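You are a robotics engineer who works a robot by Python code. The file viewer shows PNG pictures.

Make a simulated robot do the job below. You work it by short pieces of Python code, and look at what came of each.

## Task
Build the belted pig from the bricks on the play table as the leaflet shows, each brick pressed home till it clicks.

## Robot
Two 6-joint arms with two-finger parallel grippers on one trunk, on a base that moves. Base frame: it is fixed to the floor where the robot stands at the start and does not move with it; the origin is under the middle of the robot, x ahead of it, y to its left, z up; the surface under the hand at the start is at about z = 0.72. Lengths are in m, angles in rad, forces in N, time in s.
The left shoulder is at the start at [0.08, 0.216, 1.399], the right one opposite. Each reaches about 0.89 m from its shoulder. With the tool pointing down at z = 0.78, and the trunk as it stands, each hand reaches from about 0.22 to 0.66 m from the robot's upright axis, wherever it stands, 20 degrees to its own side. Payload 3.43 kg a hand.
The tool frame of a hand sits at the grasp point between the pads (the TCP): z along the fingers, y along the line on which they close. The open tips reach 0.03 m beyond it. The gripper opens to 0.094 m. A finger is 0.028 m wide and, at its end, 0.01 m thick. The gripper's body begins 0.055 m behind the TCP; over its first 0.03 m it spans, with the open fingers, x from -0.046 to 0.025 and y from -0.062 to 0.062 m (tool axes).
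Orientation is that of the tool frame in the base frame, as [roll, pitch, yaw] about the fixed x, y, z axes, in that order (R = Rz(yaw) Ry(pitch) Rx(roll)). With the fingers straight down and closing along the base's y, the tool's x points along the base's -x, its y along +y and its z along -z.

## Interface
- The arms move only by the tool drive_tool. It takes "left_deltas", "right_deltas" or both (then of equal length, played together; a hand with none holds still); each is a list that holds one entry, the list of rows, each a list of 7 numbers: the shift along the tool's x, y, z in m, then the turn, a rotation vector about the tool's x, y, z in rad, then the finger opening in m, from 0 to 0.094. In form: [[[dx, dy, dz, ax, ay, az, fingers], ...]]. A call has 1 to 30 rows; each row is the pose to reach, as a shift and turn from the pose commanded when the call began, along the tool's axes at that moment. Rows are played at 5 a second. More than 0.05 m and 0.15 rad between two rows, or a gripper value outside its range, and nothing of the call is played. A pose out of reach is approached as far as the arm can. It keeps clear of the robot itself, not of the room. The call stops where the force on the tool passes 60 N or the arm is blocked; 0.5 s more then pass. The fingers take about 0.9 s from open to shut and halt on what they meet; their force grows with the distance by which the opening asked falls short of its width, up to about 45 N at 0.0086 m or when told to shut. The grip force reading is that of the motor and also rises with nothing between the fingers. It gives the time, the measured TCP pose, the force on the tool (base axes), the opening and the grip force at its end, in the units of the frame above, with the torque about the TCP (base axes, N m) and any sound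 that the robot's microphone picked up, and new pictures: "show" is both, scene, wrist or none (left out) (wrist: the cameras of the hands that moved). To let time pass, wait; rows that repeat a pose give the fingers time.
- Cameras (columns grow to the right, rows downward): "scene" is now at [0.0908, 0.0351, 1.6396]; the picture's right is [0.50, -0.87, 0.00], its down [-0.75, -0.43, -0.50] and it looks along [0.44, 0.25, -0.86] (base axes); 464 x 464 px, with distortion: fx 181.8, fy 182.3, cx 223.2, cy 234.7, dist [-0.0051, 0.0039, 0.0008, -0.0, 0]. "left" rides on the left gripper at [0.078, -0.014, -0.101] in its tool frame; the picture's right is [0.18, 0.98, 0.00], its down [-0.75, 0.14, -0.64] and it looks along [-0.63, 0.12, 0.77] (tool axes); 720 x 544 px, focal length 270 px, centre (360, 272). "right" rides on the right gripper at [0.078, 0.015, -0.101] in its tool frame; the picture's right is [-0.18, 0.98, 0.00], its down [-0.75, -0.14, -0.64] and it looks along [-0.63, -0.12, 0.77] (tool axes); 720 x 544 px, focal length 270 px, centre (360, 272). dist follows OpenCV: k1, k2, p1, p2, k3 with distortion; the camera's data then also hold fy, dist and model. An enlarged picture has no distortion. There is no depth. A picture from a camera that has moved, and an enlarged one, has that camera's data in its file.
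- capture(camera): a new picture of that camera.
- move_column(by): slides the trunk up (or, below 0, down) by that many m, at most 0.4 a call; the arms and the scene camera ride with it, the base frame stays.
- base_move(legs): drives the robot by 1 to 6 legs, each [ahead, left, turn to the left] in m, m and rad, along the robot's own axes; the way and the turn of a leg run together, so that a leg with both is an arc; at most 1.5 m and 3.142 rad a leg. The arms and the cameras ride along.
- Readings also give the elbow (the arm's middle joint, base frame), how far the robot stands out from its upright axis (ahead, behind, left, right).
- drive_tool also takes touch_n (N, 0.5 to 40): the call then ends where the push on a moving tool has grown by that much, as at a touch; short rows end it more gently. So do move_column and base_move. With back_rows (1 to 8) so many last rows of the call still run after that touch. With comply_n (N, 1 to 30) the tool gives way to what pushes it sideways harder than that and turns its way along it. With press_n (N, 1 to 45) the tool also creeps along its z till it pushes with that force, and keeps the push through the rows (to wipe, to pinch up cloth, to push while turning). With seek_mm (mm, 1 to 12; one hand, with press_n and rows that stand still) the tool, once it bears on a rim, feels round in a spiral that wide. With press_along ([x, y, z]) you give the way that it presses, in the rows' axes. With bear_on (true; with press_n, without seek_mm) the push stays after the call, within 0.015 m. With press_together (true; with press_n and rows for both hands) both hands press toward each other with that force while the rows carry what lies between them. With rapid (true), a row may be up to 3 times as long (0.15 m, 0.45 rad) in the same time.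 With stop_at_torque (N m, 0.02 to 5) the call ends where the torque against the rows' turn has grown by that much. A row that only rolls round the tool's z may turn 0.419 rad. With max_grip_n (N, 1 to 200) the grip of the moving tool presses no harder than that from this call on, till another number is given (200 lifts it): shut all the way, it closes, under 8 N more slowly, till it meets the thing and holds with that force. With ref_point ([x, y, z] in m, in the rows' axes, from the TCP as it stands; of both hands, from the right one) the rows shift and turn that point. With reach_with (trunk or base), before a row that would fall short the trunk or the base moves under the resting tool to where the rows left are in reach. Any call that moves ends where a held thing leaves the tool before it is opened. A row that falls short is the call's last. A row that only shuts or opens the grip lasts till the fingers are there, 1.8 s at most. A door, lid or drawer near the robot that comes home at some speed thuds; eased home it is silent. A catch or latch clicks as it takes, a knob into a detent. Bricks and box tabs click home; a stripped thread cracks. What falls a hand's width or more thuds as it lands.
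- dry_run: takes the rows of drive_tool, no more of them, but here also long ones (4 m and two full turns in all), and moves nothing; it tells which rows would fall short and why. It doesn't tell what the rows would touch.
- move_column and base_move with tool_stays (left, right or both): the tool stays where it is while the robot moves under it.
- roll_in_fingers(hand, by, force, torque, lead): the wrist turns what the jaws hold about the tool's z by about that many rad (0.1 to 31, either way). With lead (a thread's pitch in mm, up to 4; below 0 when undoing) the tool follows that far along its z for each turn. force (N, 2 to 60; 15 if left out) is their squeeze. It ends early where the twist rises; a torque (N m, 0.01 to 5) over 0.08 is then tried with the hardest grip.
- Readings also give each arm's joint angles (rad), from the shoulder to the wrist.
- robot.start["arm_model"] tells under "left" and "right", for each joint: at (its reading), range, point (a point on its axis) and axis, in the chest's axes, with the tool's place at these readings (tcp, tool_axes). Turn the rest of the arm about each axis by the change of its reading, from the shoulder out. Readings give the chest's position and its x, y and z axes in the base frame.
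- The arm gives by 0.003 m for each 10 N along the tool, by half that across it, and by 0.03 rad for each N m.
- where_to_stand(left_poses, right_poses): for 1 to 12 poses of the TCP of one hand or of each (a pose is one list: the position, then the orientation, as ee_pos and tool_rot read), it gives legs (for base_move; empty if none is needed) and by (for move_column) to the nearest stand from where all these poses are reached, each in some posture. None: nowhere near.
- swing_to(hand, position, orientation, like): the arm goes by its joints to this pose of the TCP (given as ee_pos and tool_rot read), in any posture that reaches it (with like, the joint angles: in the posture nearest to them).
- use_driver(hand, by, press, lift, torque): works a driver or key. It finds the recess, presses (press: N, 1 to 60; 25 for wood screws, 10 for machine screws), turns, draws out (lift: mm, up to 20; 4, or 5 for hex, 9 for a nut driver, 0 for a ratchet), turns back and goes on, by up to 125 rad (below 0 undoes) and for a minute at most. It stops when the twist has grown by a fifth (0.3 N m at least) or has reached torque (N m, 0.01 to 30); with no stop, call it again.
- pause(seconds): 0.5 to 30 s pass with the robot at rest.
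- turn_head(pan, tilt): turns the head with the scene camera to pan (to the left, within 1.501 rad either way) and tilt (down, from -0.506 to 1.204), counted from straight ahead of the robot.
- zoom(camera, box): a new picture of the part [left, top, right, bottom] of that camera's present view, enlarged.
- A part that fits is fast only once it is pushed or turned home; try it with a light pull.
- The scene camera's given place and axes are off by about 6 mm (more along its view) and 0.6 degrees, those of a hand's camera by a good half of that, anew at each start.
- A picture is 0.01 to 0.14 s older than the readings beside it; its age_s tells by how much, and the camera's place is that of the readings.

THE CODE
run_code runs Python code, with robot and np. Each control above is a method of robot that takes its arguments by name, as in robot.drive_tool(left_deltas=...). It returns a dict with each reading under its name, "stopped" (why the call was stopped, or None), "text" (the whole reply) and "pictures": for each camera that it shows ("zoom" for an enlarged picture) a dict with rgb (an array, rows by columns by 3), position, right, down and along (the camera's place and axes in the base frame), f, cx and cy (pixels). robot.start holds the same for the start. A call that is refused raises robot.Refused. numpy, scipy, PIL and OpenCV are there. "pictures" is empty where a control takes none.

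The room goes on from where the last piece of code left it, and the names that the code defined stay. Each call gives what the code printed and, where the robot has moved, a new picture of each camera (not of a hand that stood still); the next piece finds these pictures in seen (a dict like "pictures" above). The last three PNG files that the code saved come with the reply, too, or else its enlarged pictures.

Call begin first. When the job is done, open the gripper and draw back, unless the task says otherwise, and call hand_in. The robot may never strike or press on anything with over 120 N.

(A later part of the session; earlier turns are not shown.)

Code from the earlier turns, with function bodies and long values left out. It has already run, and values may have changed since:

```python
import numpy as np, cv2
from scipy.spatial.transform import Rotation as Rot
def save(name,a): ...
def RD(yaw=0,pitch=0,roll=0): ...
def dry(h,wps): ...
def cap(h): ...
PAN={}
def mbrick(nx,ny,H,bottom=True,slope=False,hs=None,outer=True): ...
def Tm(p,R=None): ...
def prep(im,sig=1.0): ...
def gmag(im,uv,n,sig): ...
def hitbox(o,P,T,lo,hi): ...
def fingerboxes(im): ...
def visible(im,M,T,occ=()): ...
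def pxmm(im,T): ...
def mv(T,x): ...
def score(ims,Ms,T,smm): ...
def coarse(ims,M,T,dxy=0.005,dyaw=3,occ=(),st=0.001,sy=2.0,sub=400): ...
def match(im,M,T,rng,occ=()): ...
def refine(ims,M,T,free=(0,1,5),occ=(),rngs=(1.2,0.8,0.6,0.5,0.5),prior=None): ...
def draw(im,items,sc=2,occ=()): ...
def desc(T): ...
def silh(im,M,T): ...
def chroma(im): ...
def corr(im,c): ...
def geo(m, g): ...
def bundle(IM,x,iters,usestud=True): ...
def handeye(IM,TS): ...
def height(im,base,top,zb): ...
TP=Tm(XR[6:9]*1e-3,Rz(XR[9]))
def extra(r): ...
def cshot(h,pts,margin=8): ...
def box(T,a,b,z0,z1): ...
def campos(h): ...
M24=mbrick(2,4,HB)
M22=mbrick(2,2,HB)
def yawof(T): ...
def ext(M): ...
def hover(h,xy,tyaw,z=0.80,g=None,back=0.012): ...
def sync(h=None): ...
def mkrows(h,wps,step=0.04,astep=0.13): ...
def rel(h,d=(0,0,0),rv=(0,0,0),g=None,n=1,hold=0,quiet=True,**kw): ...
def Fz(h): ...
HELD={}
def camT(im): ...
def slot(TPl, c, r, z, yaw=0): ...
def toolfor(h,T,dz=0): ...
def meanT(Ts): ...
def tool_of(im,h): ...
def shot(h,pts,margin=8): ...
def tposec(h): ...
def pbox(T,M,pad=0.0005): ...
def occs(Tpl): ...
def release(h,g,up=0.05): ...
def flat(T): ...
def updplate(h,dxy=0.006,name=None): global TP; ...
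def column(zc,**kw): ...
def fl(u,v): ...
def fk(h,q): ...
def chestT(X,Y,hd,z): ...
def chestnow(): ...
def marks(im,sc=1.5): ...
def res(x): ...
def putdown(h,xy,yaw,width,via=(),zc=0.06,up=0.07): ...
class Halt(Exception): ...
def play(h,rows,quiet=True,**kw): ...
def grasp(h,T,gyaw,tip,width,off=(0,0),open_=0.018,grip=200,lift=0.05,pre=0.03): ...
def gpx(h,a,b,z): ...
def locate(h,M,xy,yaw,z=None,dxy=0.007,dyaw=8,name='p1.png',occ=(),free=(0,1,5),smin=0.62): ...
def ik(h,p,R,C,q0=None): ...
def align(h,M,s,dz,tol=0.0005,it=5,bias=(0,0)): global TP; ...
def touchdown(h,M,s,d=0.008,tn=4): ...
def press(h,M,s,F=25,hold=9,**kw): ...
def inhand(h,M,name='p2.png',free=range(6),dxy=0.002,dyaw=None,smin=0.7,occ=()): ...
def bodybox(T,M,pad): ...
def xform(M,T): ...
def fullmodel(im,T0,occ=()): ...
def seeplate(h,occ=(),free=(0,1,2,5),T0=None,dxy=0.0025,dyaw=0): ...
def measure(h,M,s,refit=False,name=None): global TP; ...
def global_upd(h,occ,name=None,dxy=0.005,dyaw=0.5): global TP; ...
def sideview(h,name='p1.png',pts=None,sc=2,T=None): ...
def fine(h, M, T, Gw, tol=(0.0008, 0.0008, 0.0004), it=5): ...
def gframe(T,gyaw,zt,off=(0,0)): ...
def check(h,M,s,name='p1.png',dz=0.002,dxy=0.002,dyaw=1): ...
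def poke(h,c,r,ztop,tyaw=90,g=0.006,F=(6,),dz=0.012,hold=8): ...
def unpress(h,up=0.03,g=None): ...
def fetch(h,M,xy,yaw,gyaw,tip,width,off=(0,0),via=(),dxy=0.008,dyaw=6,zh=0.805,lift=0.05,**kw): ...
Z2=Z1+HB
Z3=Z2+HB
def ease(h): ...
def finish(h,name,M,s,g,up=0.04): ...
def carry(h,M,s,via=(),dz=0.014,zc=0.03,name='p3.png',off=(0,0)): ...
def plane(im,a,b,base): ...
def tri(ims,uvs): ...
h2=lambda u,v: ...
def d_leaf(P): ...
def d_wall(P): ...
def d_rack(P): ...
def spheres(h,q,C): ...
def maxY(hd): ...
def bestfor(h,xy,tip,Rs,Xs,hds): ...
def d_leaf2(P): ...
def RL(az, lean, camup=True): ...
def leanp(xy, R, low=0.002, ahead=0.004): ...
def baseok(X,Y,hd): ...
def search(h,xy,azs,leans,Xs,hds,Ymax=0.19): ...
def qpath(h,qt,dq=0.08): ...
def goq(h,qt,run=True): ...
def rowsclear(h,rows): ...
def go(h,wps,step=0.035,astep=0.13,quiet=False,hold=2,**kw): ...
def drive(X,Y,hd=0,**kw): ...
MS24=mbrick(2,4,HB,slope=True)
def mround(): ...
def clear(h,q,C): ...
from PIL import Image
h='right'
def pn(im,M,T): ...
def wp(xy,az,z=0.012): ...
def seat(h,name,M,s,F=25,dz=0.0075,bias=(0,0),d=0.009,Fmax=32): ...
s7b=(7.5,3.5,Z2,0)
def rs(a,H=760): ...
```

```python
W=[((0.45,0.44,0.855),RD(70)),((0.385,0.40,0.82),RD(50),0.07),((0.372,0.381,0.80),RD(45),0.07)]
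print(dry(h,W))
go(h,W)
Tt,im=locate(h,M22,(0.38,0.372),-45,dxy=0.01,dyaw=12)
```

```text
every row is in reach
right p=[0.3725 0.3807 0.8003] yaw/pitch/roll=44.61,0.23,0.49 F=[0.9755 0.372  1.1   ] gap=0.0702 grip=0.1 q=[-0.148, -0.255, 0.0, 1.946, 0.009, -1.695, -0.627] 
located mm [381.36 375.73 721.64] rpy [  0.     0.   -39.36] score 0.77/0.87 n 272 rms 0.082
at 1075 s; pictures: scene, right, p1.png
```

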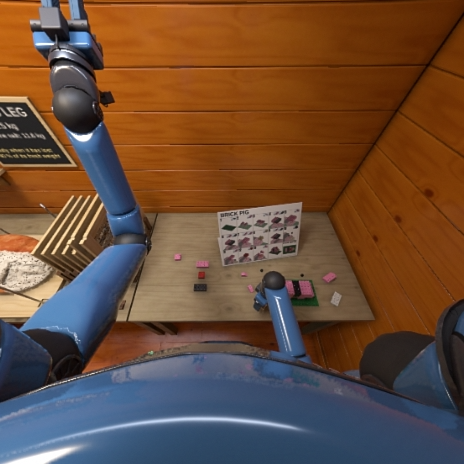

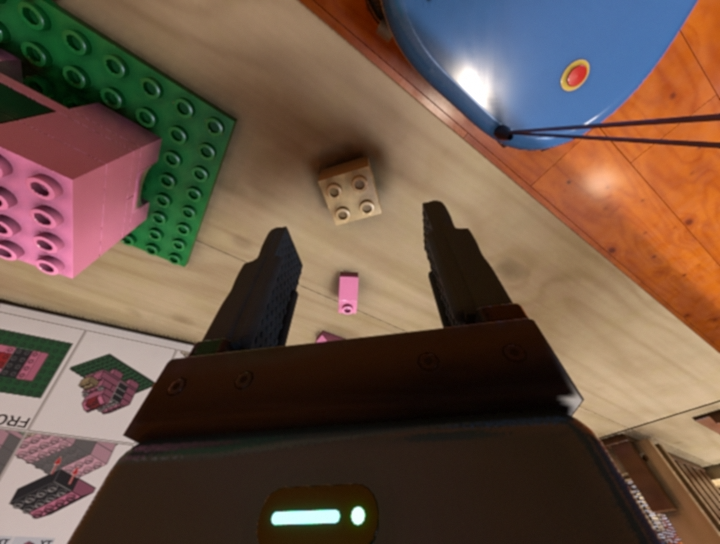

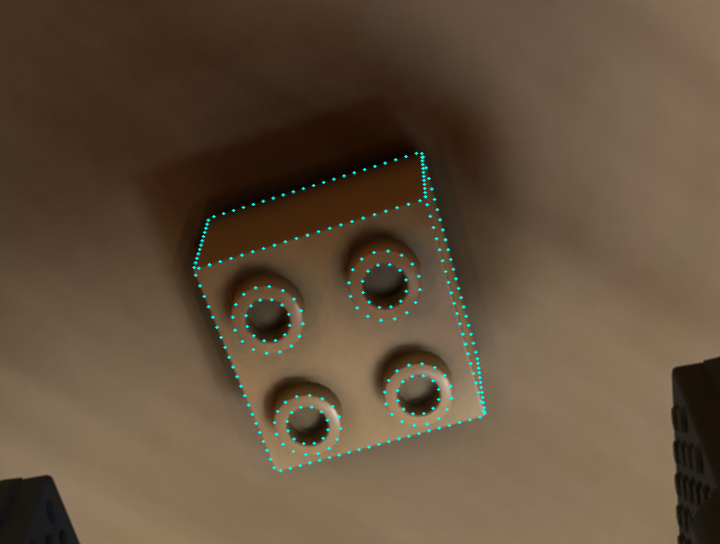

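```python
grasp(h,Tt,90,0.007,0.032,off=(-0.002,0),lift=0.06); inhand(h,M22)
s8=(9.5,3.5,Z2,0)
carry(h,M22,s8,via=[((0.40,0.42,0.85),RD(60)),((0.45,0.445,0.868),RD(75)),((0.58,0.445,0.868),RD(88))],dz=0.016,off=(0.003,0))
inhand(h,M22,dxy=0.001,dyaw=0)
```

```text
right p=[0.3787 0.3776 0.759 ] yaw/pitch/roll=50.40,0.23,-0.09 F=[0.6706 0.7683 1.3   ] gap=0.0302 grip=45.3 q=[-0.131, -0.262, 0.0, 1.822, 0.002, -1.557, -0.745] 
right p=[0.3818 0.3762 0.8166] yaw/pitch/roll=50.51,0.23,-0.09 F=[-0.2439  0.317   0.4   ] gap=0.0302 grip=44.7 q=[-0.122, -0.271, 0.0, 2.014, 0.002, -1.742, -0.754] 
in hand mm [383.76 375.19 780.54] rpy [  0.     0.08 -39.31] | in tool [ 1.56  0.03 37.54] yaw -0.22 score 0.85/0.86 n 196 rms 0.102
plate mm [553.55 441.64 722.14] rpy [ 0.    0.   -0.22] 1017 0.171 0.87
right p=[0.6181 0.4421 0.8255] yaw/pitch/roll=89.64,-0.06,0.26 F=[-0.695  -0.4086 -1.    ] gap=0.0302 grip=45.1 q=[0.565, 0.072, 0.0, 1.695, 0.0, -1.77, -2.126] 
in hand mm [619.96 441.05 789.22] rpy [-0.76 -0.83  0.08] | in tool [ 2.47  0.39 36.59] yaw -0.40 score 0.91/0.91 n 189 rms 0.116
at 1085 s; pictures: scene, right, p3.png, p2.png
```

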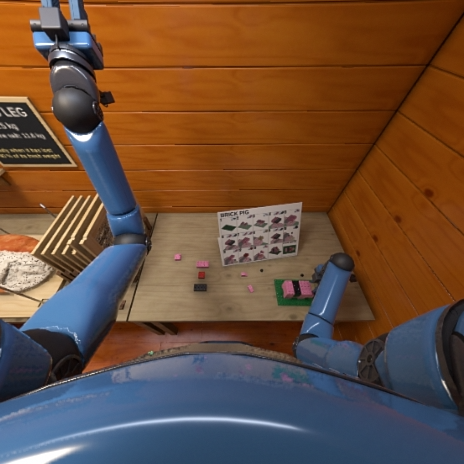

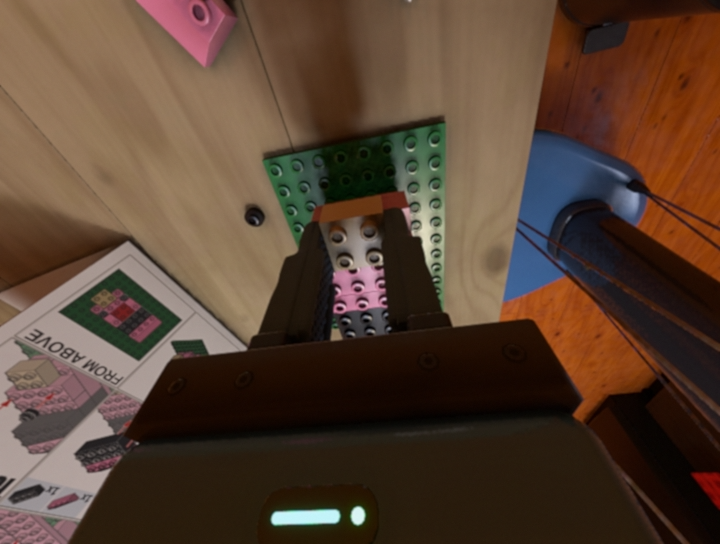

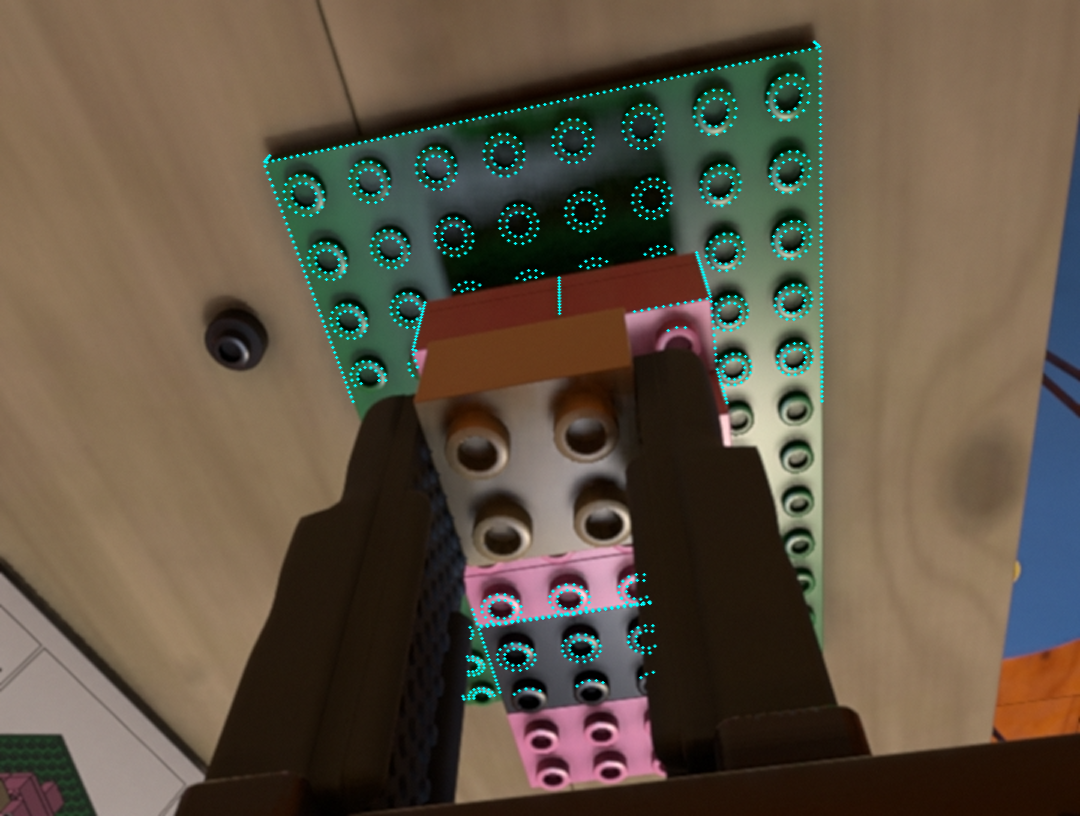

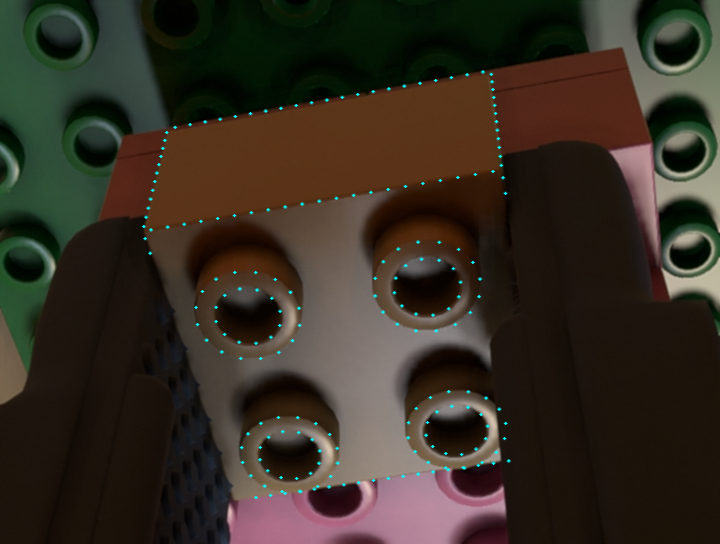

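```python
def inhand2(h,M,pitch=0.0,y=0.00005,name='p2.png',free=(0,1,2),xs=(-0.001,0,0.001)):
    # part square to the pads; only the shift is fitted
    G=HELD[h].copy(); R0=np.round(G[:3,:3]); G[:3,:3]=Rot.from_rotvec([0,np.radians(pitch),0]).as_matrix()@R0
    T=Tm(*tposec(h))@G; a,b,c=ext(M); im=cshot(h,box(T,a,b,0,c),margin=8); Tt_=Tm(*im['tool']); out=[]
    v=(Tt_@G)[:3,3]-im['position']; v/=np.linalg.norm(v)
    for x in xs:
        T=Tt_@G; T[:3,3]+=v*x
        T,s=coarse([im],M,T,dxy=0.001,dyaw=0,st=0.0005,sub=150)
        T,inf=refine([im],M,T,free=free,rngs=(1,.8,.6,.5,.4,.4)); s=score([im],[M[visible(im,M,T)]],T,0.4)
        g=np.linalg.inv(Tt_)@T; out.append((s,g,T)); print('  in tool',np.round(g[:3,3]*1e3,2),'score %.3f rms %.3f n %d'%(s,inf['rms'],inf['n']))
    s,g,T=max(out,key=lambda t:t[0]); HELD[h]=g
    if name: save(name,draw(im,[(M,T)],sc=1.5))
    return g
print(HELD[h])
inhand2(h,M22)
```

```text
[[ 0.9999 -0.0069 -0.0154  0.0025]
 [-0.0071 -0.9999 -0.0095  0.0004]
 [-0.0153  0.0096 -0.9998  0.0366]
 [ 0.      0.      0.      1.    ]]
  in tool [ 2.03  0.14 36.82] score 0.920 rms 0.138 n 189
  in tool [ 2.03  0.14 36.82] score 0.920 rms 0.138 n 189
  in tool [ 2.03  0.14 36.82] score 0.920 rms 0.138 n 189
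at 1085 s; pictures: p2.png
```

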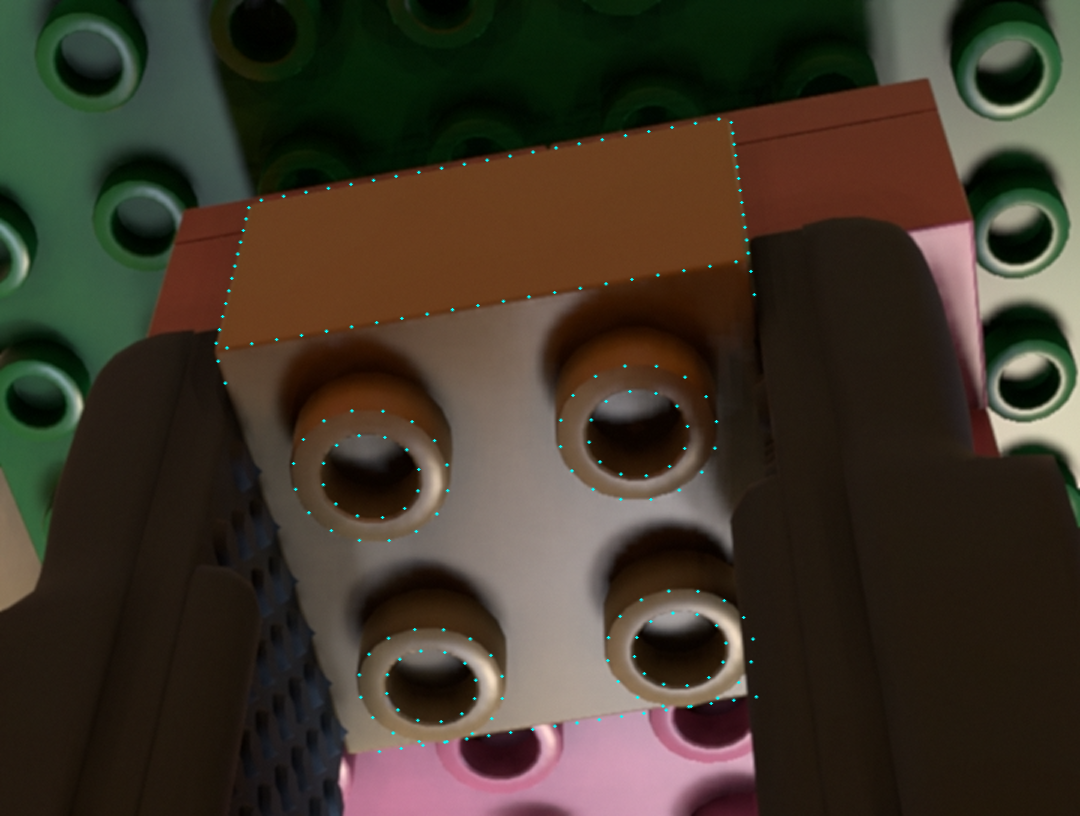

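```python
align(h,M22,s8,0.0075,bias=(0.0002,0))
E=touchdown(h,M22,s8,d=0.009,tn=3)
```

```text
off mm [ 2.44  0.39 16.22] rpy [-0.21  0.04 -0.03] n 858 0.159 plate [553.1 441.3 721.6] -0.29
  off mm [0.12 0.3  7.29] rpy [-0.09  0.02 -0.05] n 822 0.155 plate [553.3 441.8 720.7] -0.27
right p=[0.6149 0.4418 0.816 ] yaw/pitch/roll=89.64,-0.06,0.15 F=[-0.1829  0.2378  0.8   ] gap=0.0302 grip=44.9 q=[0.56, 0.063, 0.0, 1.67, 0.0, -1.737, -2.121] stopped in row 9 (right hand): the force on the tool changed by as much as was asked; the commanded pose now lies on the row's line, as far along as the tool got
touch mm [-0.05 -1.07  5.02] rpy [-0.15  0.04 -0.07]
at 1089 s; pictures: scene, right, 1579_zoom.png, 1583_zoom.png, 1587_zoom.png
```

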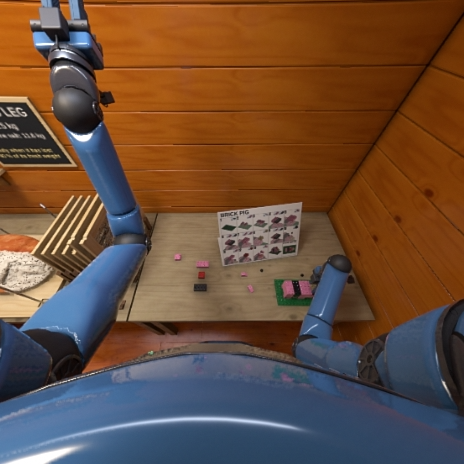

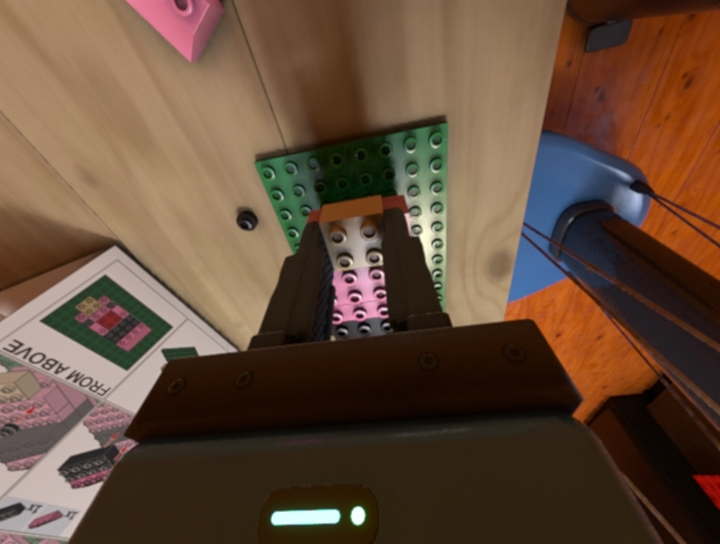

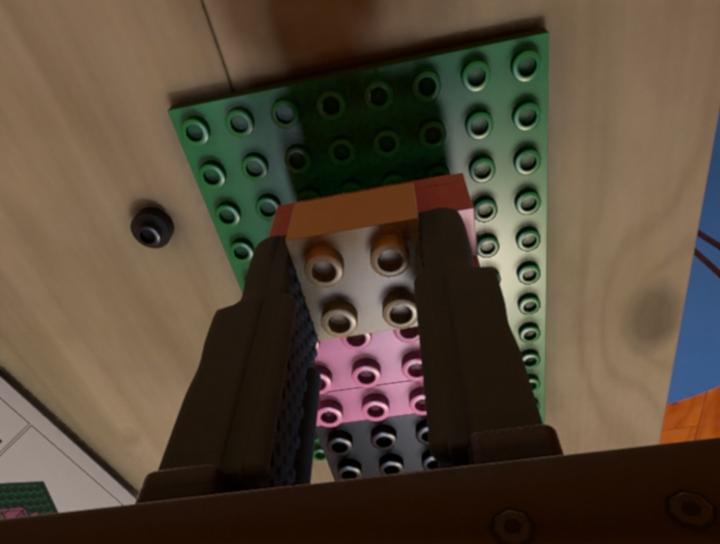

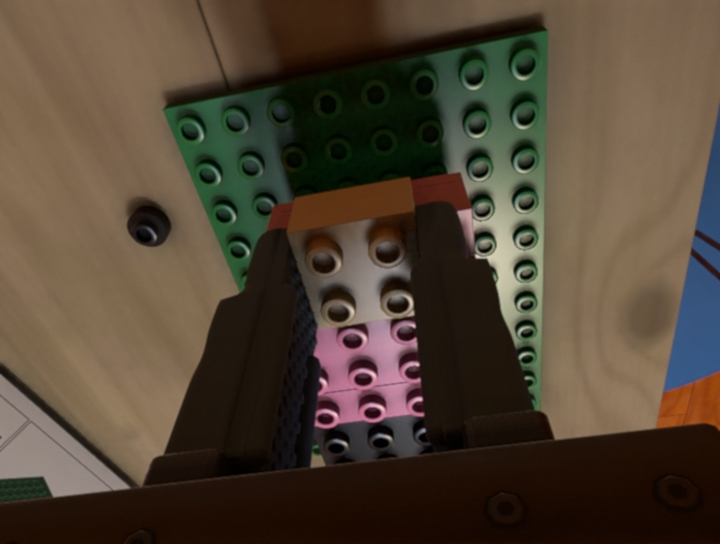

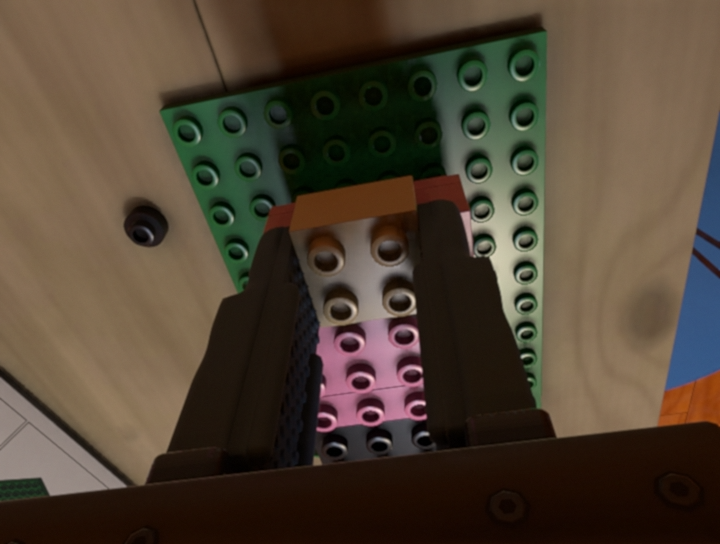

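```python
G=HELD[h]; G[:3,3]+=np.array([-0.00025,-0.00005,0.0004])
rel(h,(0,0.0008,0.0018),n=2,hold=3)
align(h,M22,s8,0.0062,bias=(0.0001,0),tol=0.0004)
E=touchdown(h,M22,s8,d=0.006,tn=3)
```

```text
off mm [-0.23  0.42  6.39] rpy [-0.07 -0.1  -0.23] n 807 0.163 plate [551.9 442.4 721.8] -0.08
  off mm [ 1.07 -0.31  6.11] rpy [-0.17  0.07 -0.18] n 798 0.158 plate [552.6 441.2 721.6] -0.15
  off mm [ 1.06 -0.28  6.09] rpy [-0.16  0.07 -0.21] n 843 0.157 plate [552.6 441.2 721.6] -0.11
  off mm [0.5  0.13 6.33] rpy [-0.18 -0.01 -0.19] n 823 0.168 plate [552.9 441.9 722.8] -0.15
  off mm [-0.34  0.29  7.03] rpy [-0.11  0.01 -0.18] n 829 0.164 plate [552.2 443.1 722.4] -0.15
  off mm [-0.38 -0.53  6.3 ] rpy [-0.09 -0.02 -0.22] n 835 0.158 plate [552.3 442.  720.8] -0.07
right p=[0.6136 0.4434 0.8135] yaw/pitch/roll=89.64,-0.06,0.26 F=[ 1.5001 -1.6217  0.9   ] gap=0.0302 grip=44.8 q=[0.557, 0.065, 0.0, 1.665, -0.002, -1.733, -2.117] stopped in row 9 (right hand): the force on the tool changed by as much as was asked; the commanded pose now lies on the row's line, as far along as the tool got
touch mm [-0.05  0.05  3.44] rpy [-0.14 -0.02 -0.18]
at 1097 s; pictures: scene, 1608_zoom.png, 1612_zoom.png, 1616_zoom.png
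```

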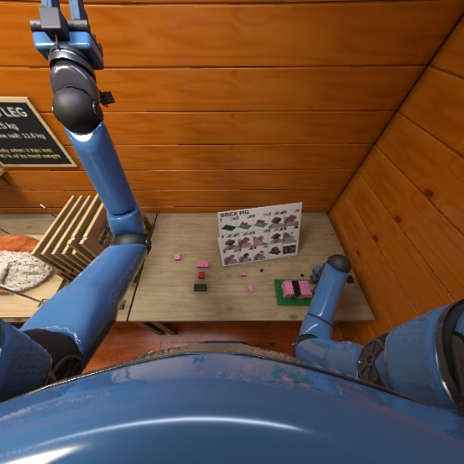

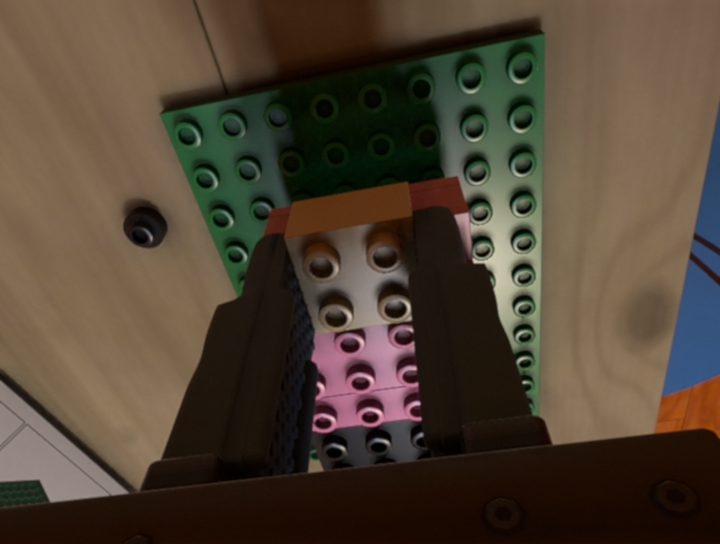

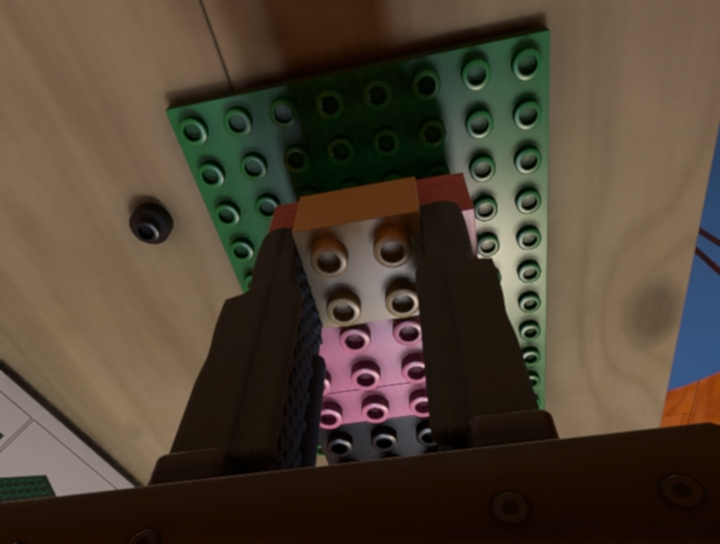

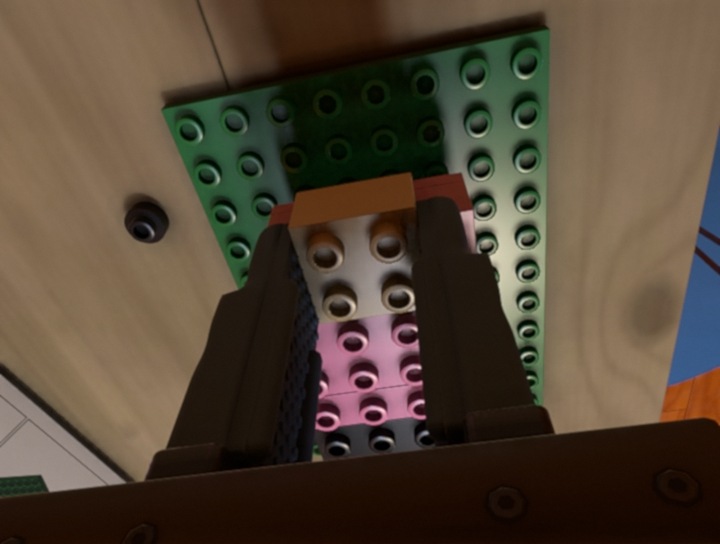

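```python
E,ck=press(h,M22,s8,13,hold=12); print(ck)
if not ck: E,ck=press(h,M22,s8,19,hold=10); print(ck)
assert ck
finish(h,'8',M22,s8,0.048)
```

```text
right p=[0.6145 0.4426 0.8097] yaw/pitch/roll=89.64,-0.06,0.15 F=[-0.9571 -1.8719 13.    ] gap=0.0302 grip=44.7 q=[0.559, 0.068, 0.0, 1.648, 0.0, -1.719, -2.119] heard: click
in hand mm [615.82 442.26 773.08] rpy [-0.41 -0.54 -0.28] | in tool [ 2.05  0.21 37.02] yaw -0.11 score 0.94/0.94 n 193 rms 0.113
pressed mm [0.26 0.07 0.44] rpy [-0.41 -0.54 -0.06]
True
right p=[0.6146 0.4428 0.8098] yaw/pitch/roll=89.64,-0.06,0.15 F=[ 0.3476 -0.6158  3.6   ] gap=0.0302 grip=45.0 q=[0.557, 0.066, 0.0, 1.653, 0.0, -1.721, -2.117] 
right p=[0.6137 0.4439 0.8086] yaw/pitch/roll=89.64,-0.06,0.15 F=[-0.0244  0.3597  0.2   ] gap=0.0482 grip=0.0 q=[0.557, 0.065, 0.0, 1.651, 0.0, -1.717, -2.117] 
right p=[0.6136 0.4408 0.8488] yaw/pitch/roll=89.64,0.06,-0.03 F=[-0.2743 -0.4634 -0.2   ] gap=0.0482 grip=0.0 q=[0.56, 0.07, 0.0, 1.772, 0.0, -1.841, -2.121] 
plate mm [551.42 441.32 721.05] rpy [ 0.    0.   -0.13] 1626 0.207 0.91
CHECK mm [ 0.43 -0.17  1.48] rpy [ 0.11  0.12 -0.25] score 0.96 n 229 | plate mm [551.41 441.3  721.05] rpy [ 0.    0.   -0.11]
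at 1105 s; pictures: scene, right, p3.png
```

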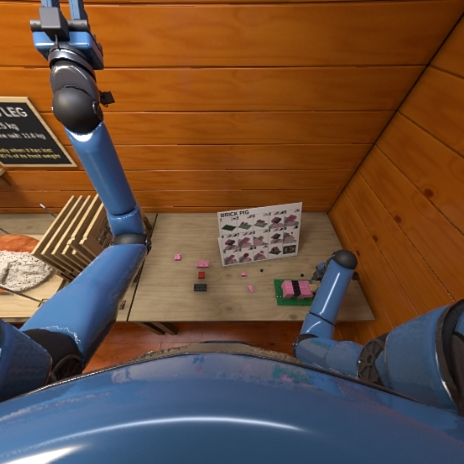

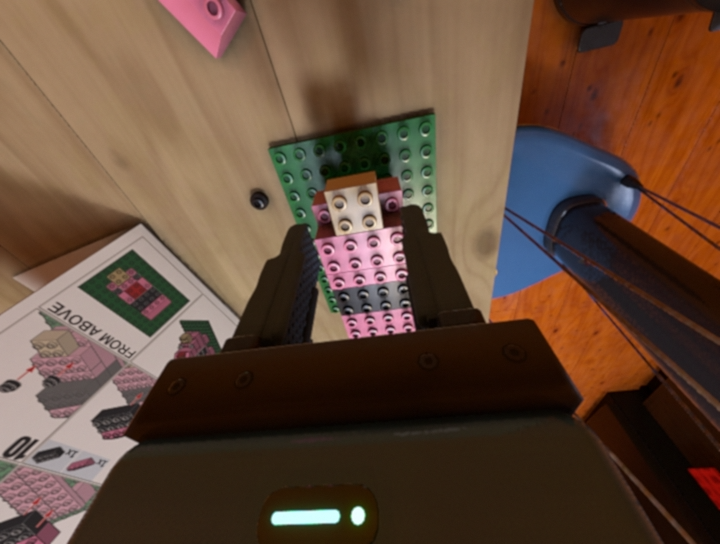

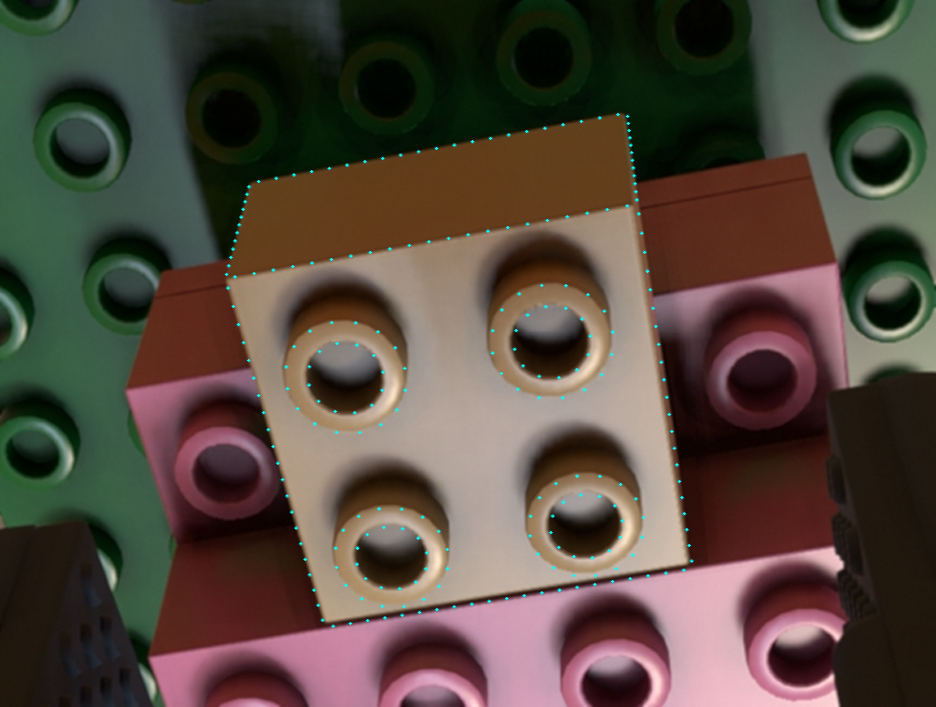

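```python
rel(h,(0,0,0.015),n=2,g=0.094,hold=3)
column(1.385,tool_stays='right')
W=[((0.60,0.43,0.865),RD(45)),((0.575,0.425,0.855),RD(0,0))]
print(dry(h,W))
go(h,W)
for P_,R_ in [((0.575,0.425,0.82),RD(0,25)),((0.575,0.42,0.83),RD(0,15)),((0.575,0.37,0.80),RD(0,0)),((0.575,0.38,0.80),RD(0,20))]:
    q,e=ik(h,np.array(P_),R_,chestnow()); print(P_,e,np.round(q,2),np.array(P_)+R_@[0.078,0.015,-0.101],R_[:,2])
```

```text
chest 1.3836 
every row is in reach
right p=[0.575  0.4245 0.8544] yaw/pitch/roll=0.09,-0.06,0.09 F=[-1.2742 -0.4757  0.1   ] gap=0.094 grip=0.0 q=[0.492, -0.028, 0.0, 1.838, 0.002, -1.81, -0.487] 
(0.575, 0.425, 0.82) 8.455998655668548e-09 [ 0.64 -0.24  0.    1.87  0.26 -1.28 -0.66] [0.56   0.3116 0.8786] [ 0.      0.4226 -0.9063]
(0.575, 0.42, 0.83) 2.163685843954413e-12 [ 0.58 -0.17  0.    1.88  0.14 -1.49 -0.57] [0.56   0.3185 0.9074] [ 0.      0.2588 -0.9659]
(0.575, 0.37, 0.8) 9.492334759950347e-11 [ 0.57 -0.16  0.    1.8  -0.   -1.64 -0.57] [0.56  0.292 0.901] [ 0.  0. -1.]
(0.575, 0.38, 0.8) 4.287095806243124e-15 [ 0.7  -0.29  0.    1.88  0.23 -1.32 -0.73] [0.56   0.2722 0.8682] [ 0.      0.342  -0.9397]
at 1111 s; pictures: scene, right, left
```

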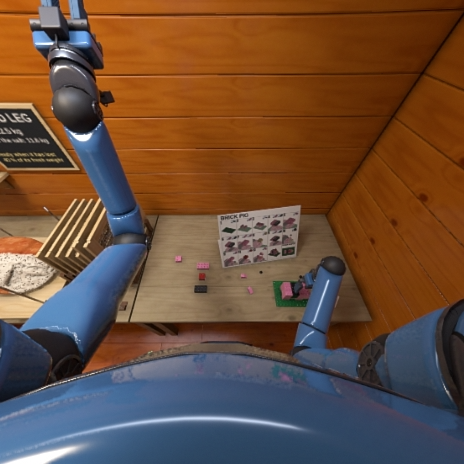

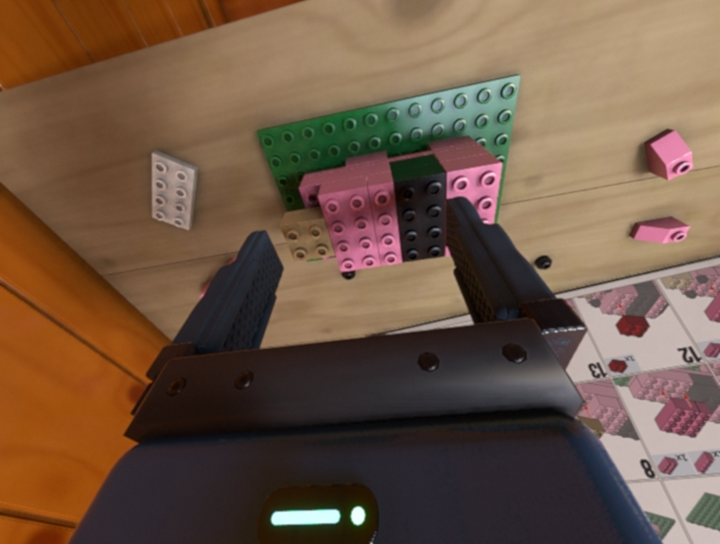

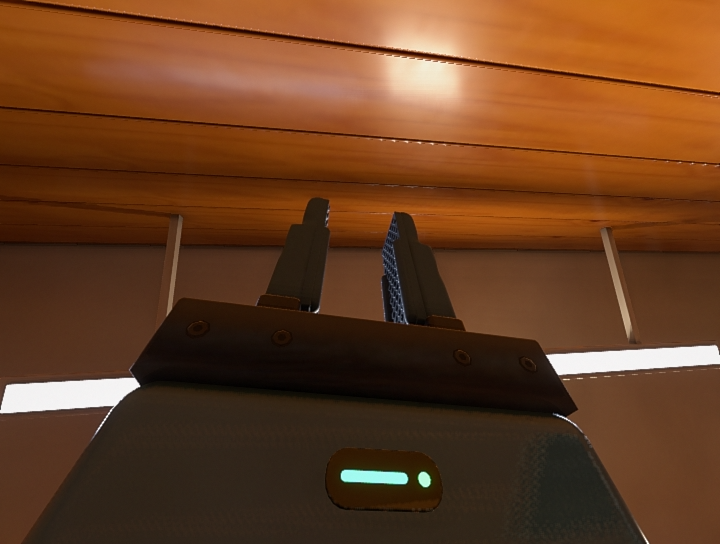

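```python
W=[((0.585,0.37,0.85),RD(0,12)),((0.585,0.365,0.805),RD(0,28))]
t=dry(h,W); print(t)
if 'every row' in t:
    go(h,W)
    sideview(h,'p1.png',pts=box(TP@Tm([0.008,0,0]),.078,.034,0,0.078))
```

```text
right hand would fall short: row 2 (row 2: the arm would meet the robot's body; short by 0.042 m and 0.244 rad; no clear posture reaches the last pose from here; it does with the base 0.0 m ahead and 0.1 to the left; it does with the tool turned by [-0.052, 0.244, 0.087] rad about the base axes; with reach_with the robot looks for a place from which the rows are in reach)
at 1111 s; pictures: scene
```

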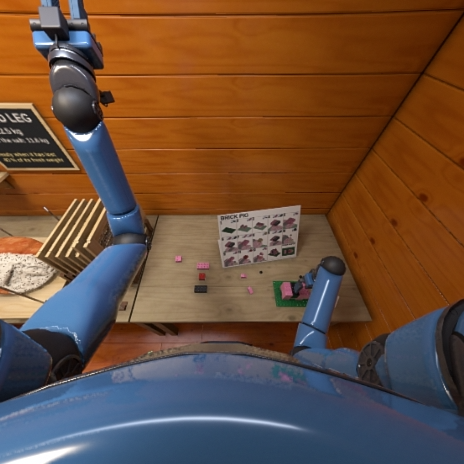

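```python
for pt_,zz in ((15,0.80),(10,0.80),(5,0.79)):
    W=[((0.575,0.365,0.85),RD(0,5)),((0.575,0.36,zz),RD(0,pt_))]
    t=dry(h,W); print(pt_,t[:150])
    if 'every row' in t:
        go(h,W)
        sideview(h,'p1.png',pts=box(TP@Tm([0.008,0,0]),.078,.034,0,0.078)); break
```

```text
15 right hand would fall short: row 2 (row 2: the arm would meet the robot's body; short by 0.025 m and 0.087 rad; the last pose is in reach with the tru
10 every row is in reach
right p=[0.575  0.3618 0.8004] yaw/pitch/roll=0.03,9.85,-0.03 F=[-0.0548 -0.4207  0.8   ] gap=0.094 grip=0.0 q=[0.668, -0.26, 0.0, 1.873, 0.106, -1.475, -0.667]
at 1112 s; pictures: scene, right, p1.png
```

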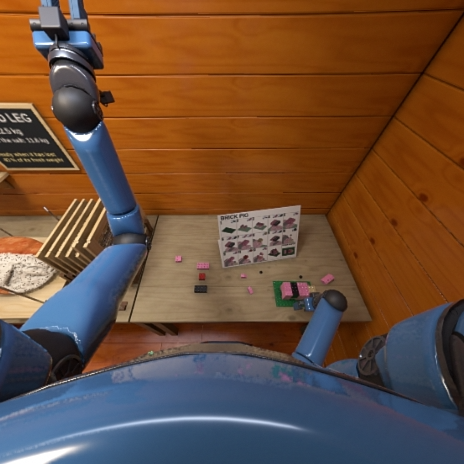

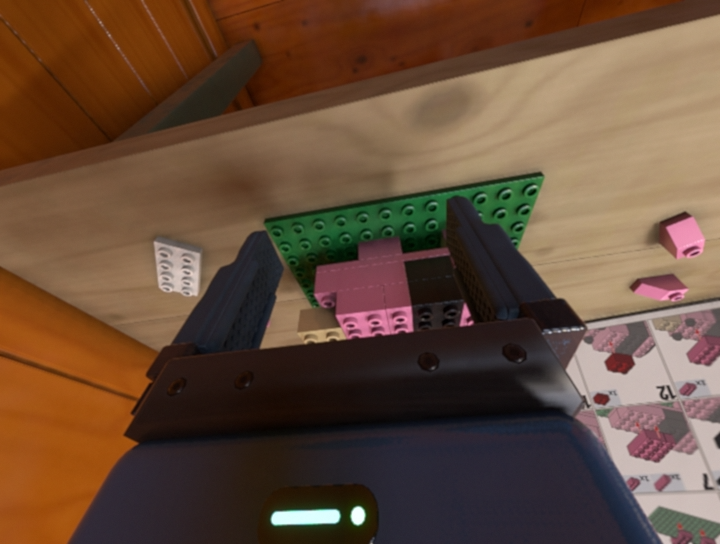

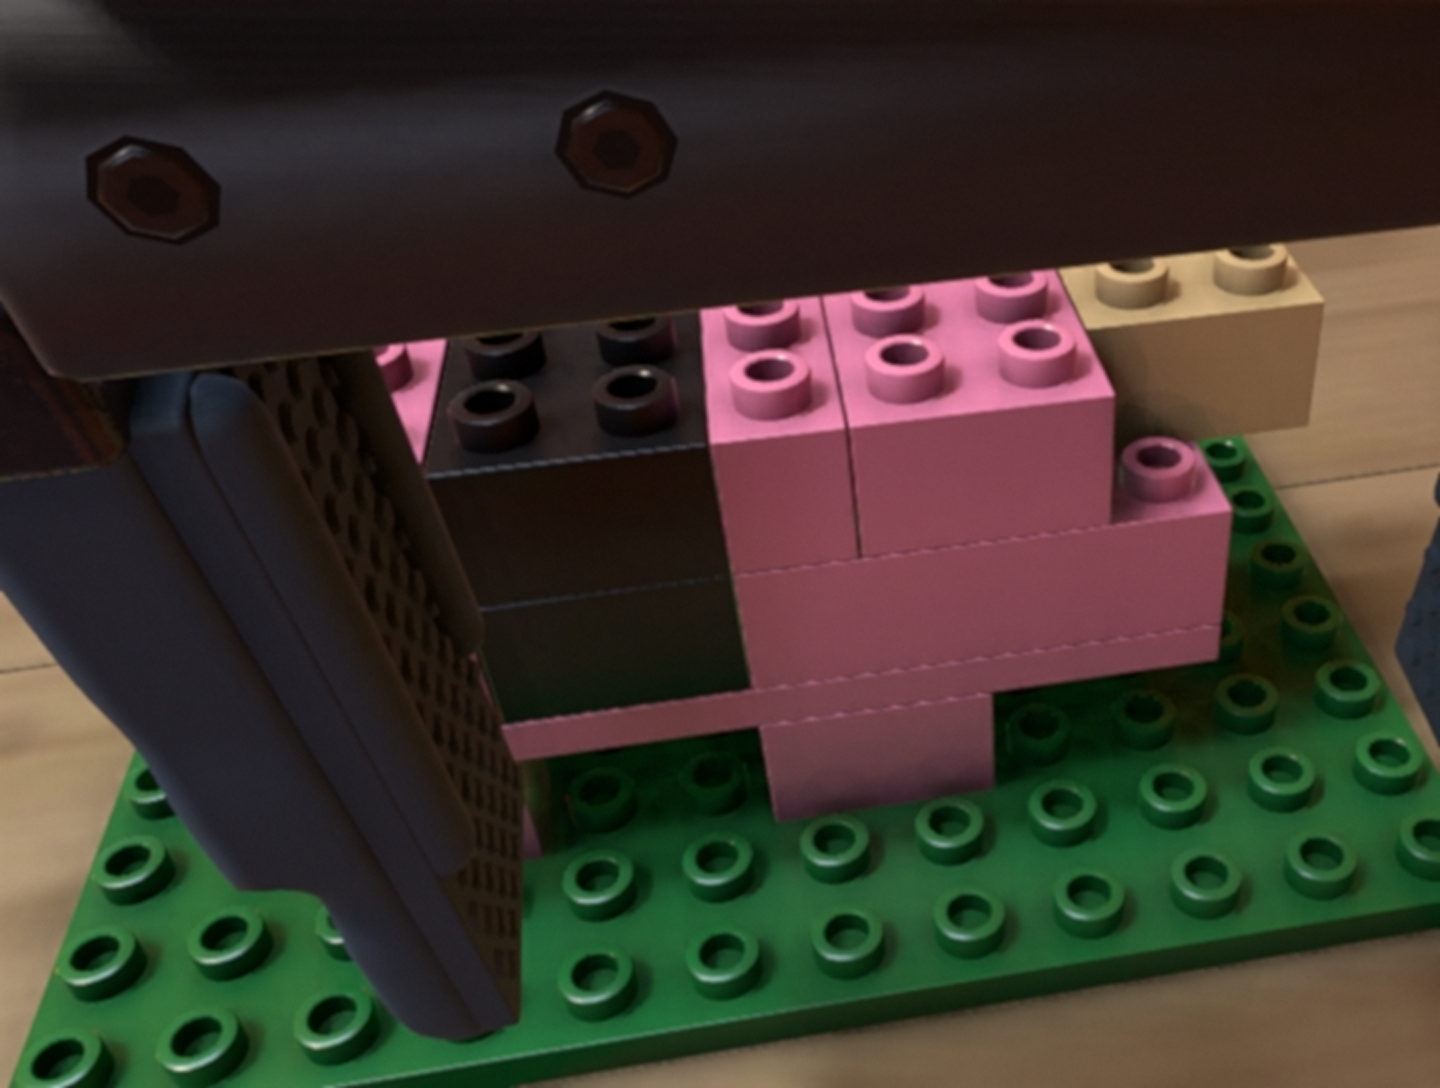

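```python
go(h,[((0.58,0.365,0.86),RD(0,0)),((0.68,0.47,0.86),RD(20)),((0.713,0.53,0.805),RD(35),0.094)])
pic=cap(h); Image.fromarray(pic['rgb']).save('a.png')
TS,im=locate(h,MS24,(0.72,0.52),125,dxy=0.012,dyaw=12)
```

```text
right p=[0.7108 0.5288 0.8055] yaw/pitch/roll=34.87,0.23,-0.21 F=[0.0183 0.1402 0.1   ] gap=0.094 grip=0.0 q=[0.63, 0.45, 0.0, 1.037, 0.002, -1.482, -1.234] 
located mm [725.12 509.06 723.32] rpy [  0.     0.   121.32] score 0.54/0.58 n 197 rms 0.099
Traceback (most recent call last):
  File "code161", line 3, in <module>
    TS,im=locate(h,MS24,(0.72,0.52),125,dxy=0.012,dyaw=12)
          ~~~~~~^^^^^^^^^^^^^^^^^^^^^^^^^^^^^^^^^^^^^^^^^^
  File "code49", line 13, in locate
    if s2<smin or (z is None and abs(T[2,3]-ZT)>0.003): raise Halt('poor fit')
                                                        ^^^^^^^^^^^^^^^^^^^^^^
Halt: poor fit
at 1115 s; pictures: scene, right, a.png, p1.png
```

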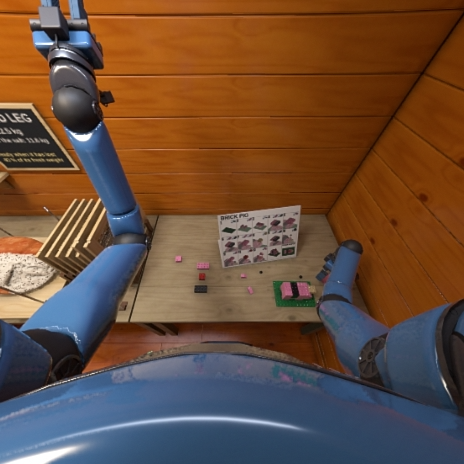

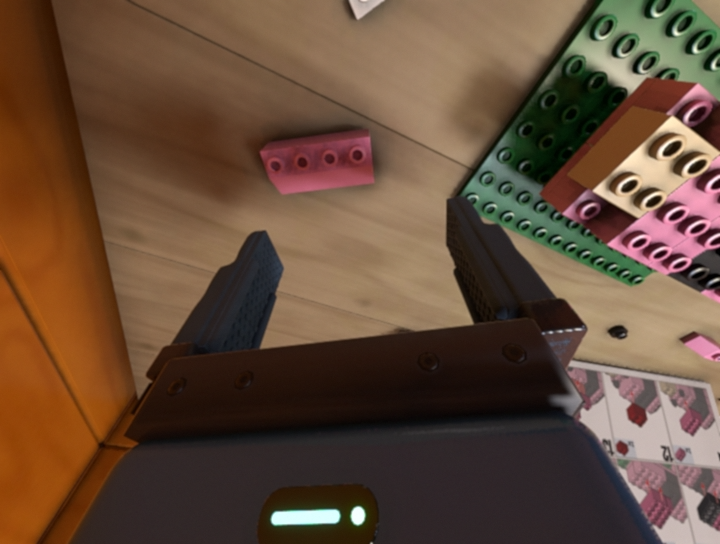

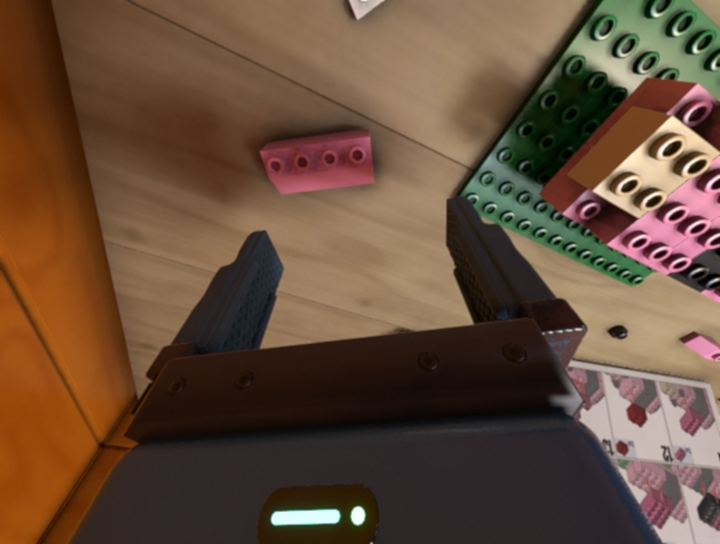

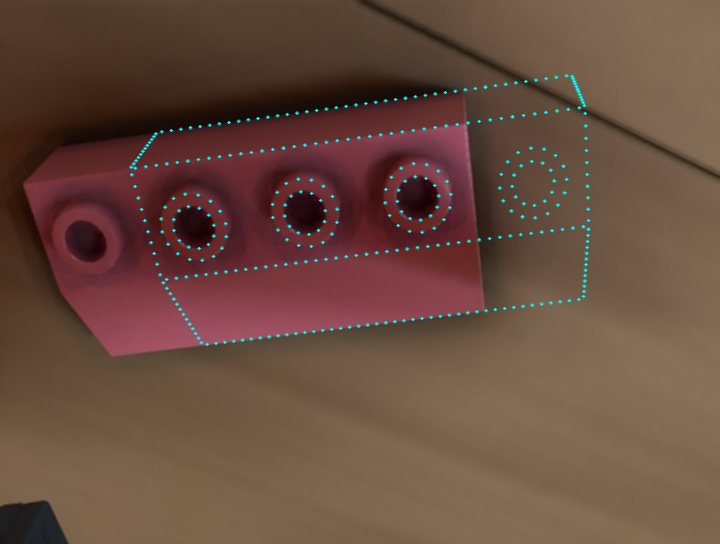

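```python
g0=np.array([0.72512,0.50906])+0.016*np.array([np.cos(np.radians(31.3)),np.sin(np.radians(31.3))])
T=fetch(h,MS24,g0,121.3,-90,0.004,0.064,off=(-0.001,0),dxy=0.004,dyaw=2,lift=0.06)
s9a=(2.5,3.5,Z3,180)
carry(h,MS24,s9a,via=[((0.70,0.50,0.875),RD(50)),((0.60,0.455,0.88),RD(80))],dz=0.012)
inhand(h,MS24,dxy=0.001,dyaw=0)
```

```text
located mm [741.57 517.4  721.29] rpy [  0.     0.   121.53] score 0.81/0.84 n 328 rms 0.116
right p=[0.7426 0.5145 0.7545] yaw/pitch/roll=31.89,0.17,-0.09 F=[-0.8535 -0.5305  0.8   ] gap=0.0623 grip=44.5 q=[0.7, 0.56, 0.0, 0.686, 0.003, -1.243, -1.251] 
right p=[0.7423 0.5154 0.8158] yaw/pitch/roll=31.89,0.17,0.03 F=[0.0793 0.061  0.4   ] gap=0.0623 grip=45.0 q=[0.7, 0.473, 0.0, 1.035, 0.003, -1.504, -1.251] 
in hand mm [739.48 517.03 782.72] rpy [  0.09  -0.54 121.86] | in tool [-4.83  0.06 34.  ] yaw -179.99 score 0.90/0.92 n 265 rms 0.087
plate mm [551.18 442.62 721.44] rpy [ 0.    0.   -0.22] 1631 0.168 0.88
right p=[0.511  0.4423 0.8383] yaw/pitch/roll=89.70,-0.17,0.03 F=[ 0.061  -0.0793  0.2   ] gap=0.0623 grip=44.8 q=[0.29, -0.054, 0.0, 1.813, -0.003, -1.759, -1.85] 
in hand mm [505.57 442.05 805.47] rpy [  0.12  -0.12 179.76] | in tool [-4.55  0.14 33.66] yaw 179.96 score 0.93/0.93 n 268 rms 0.152
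at 1127 s; pictures: scene, right, p1.png, p3.png, p2.png
```

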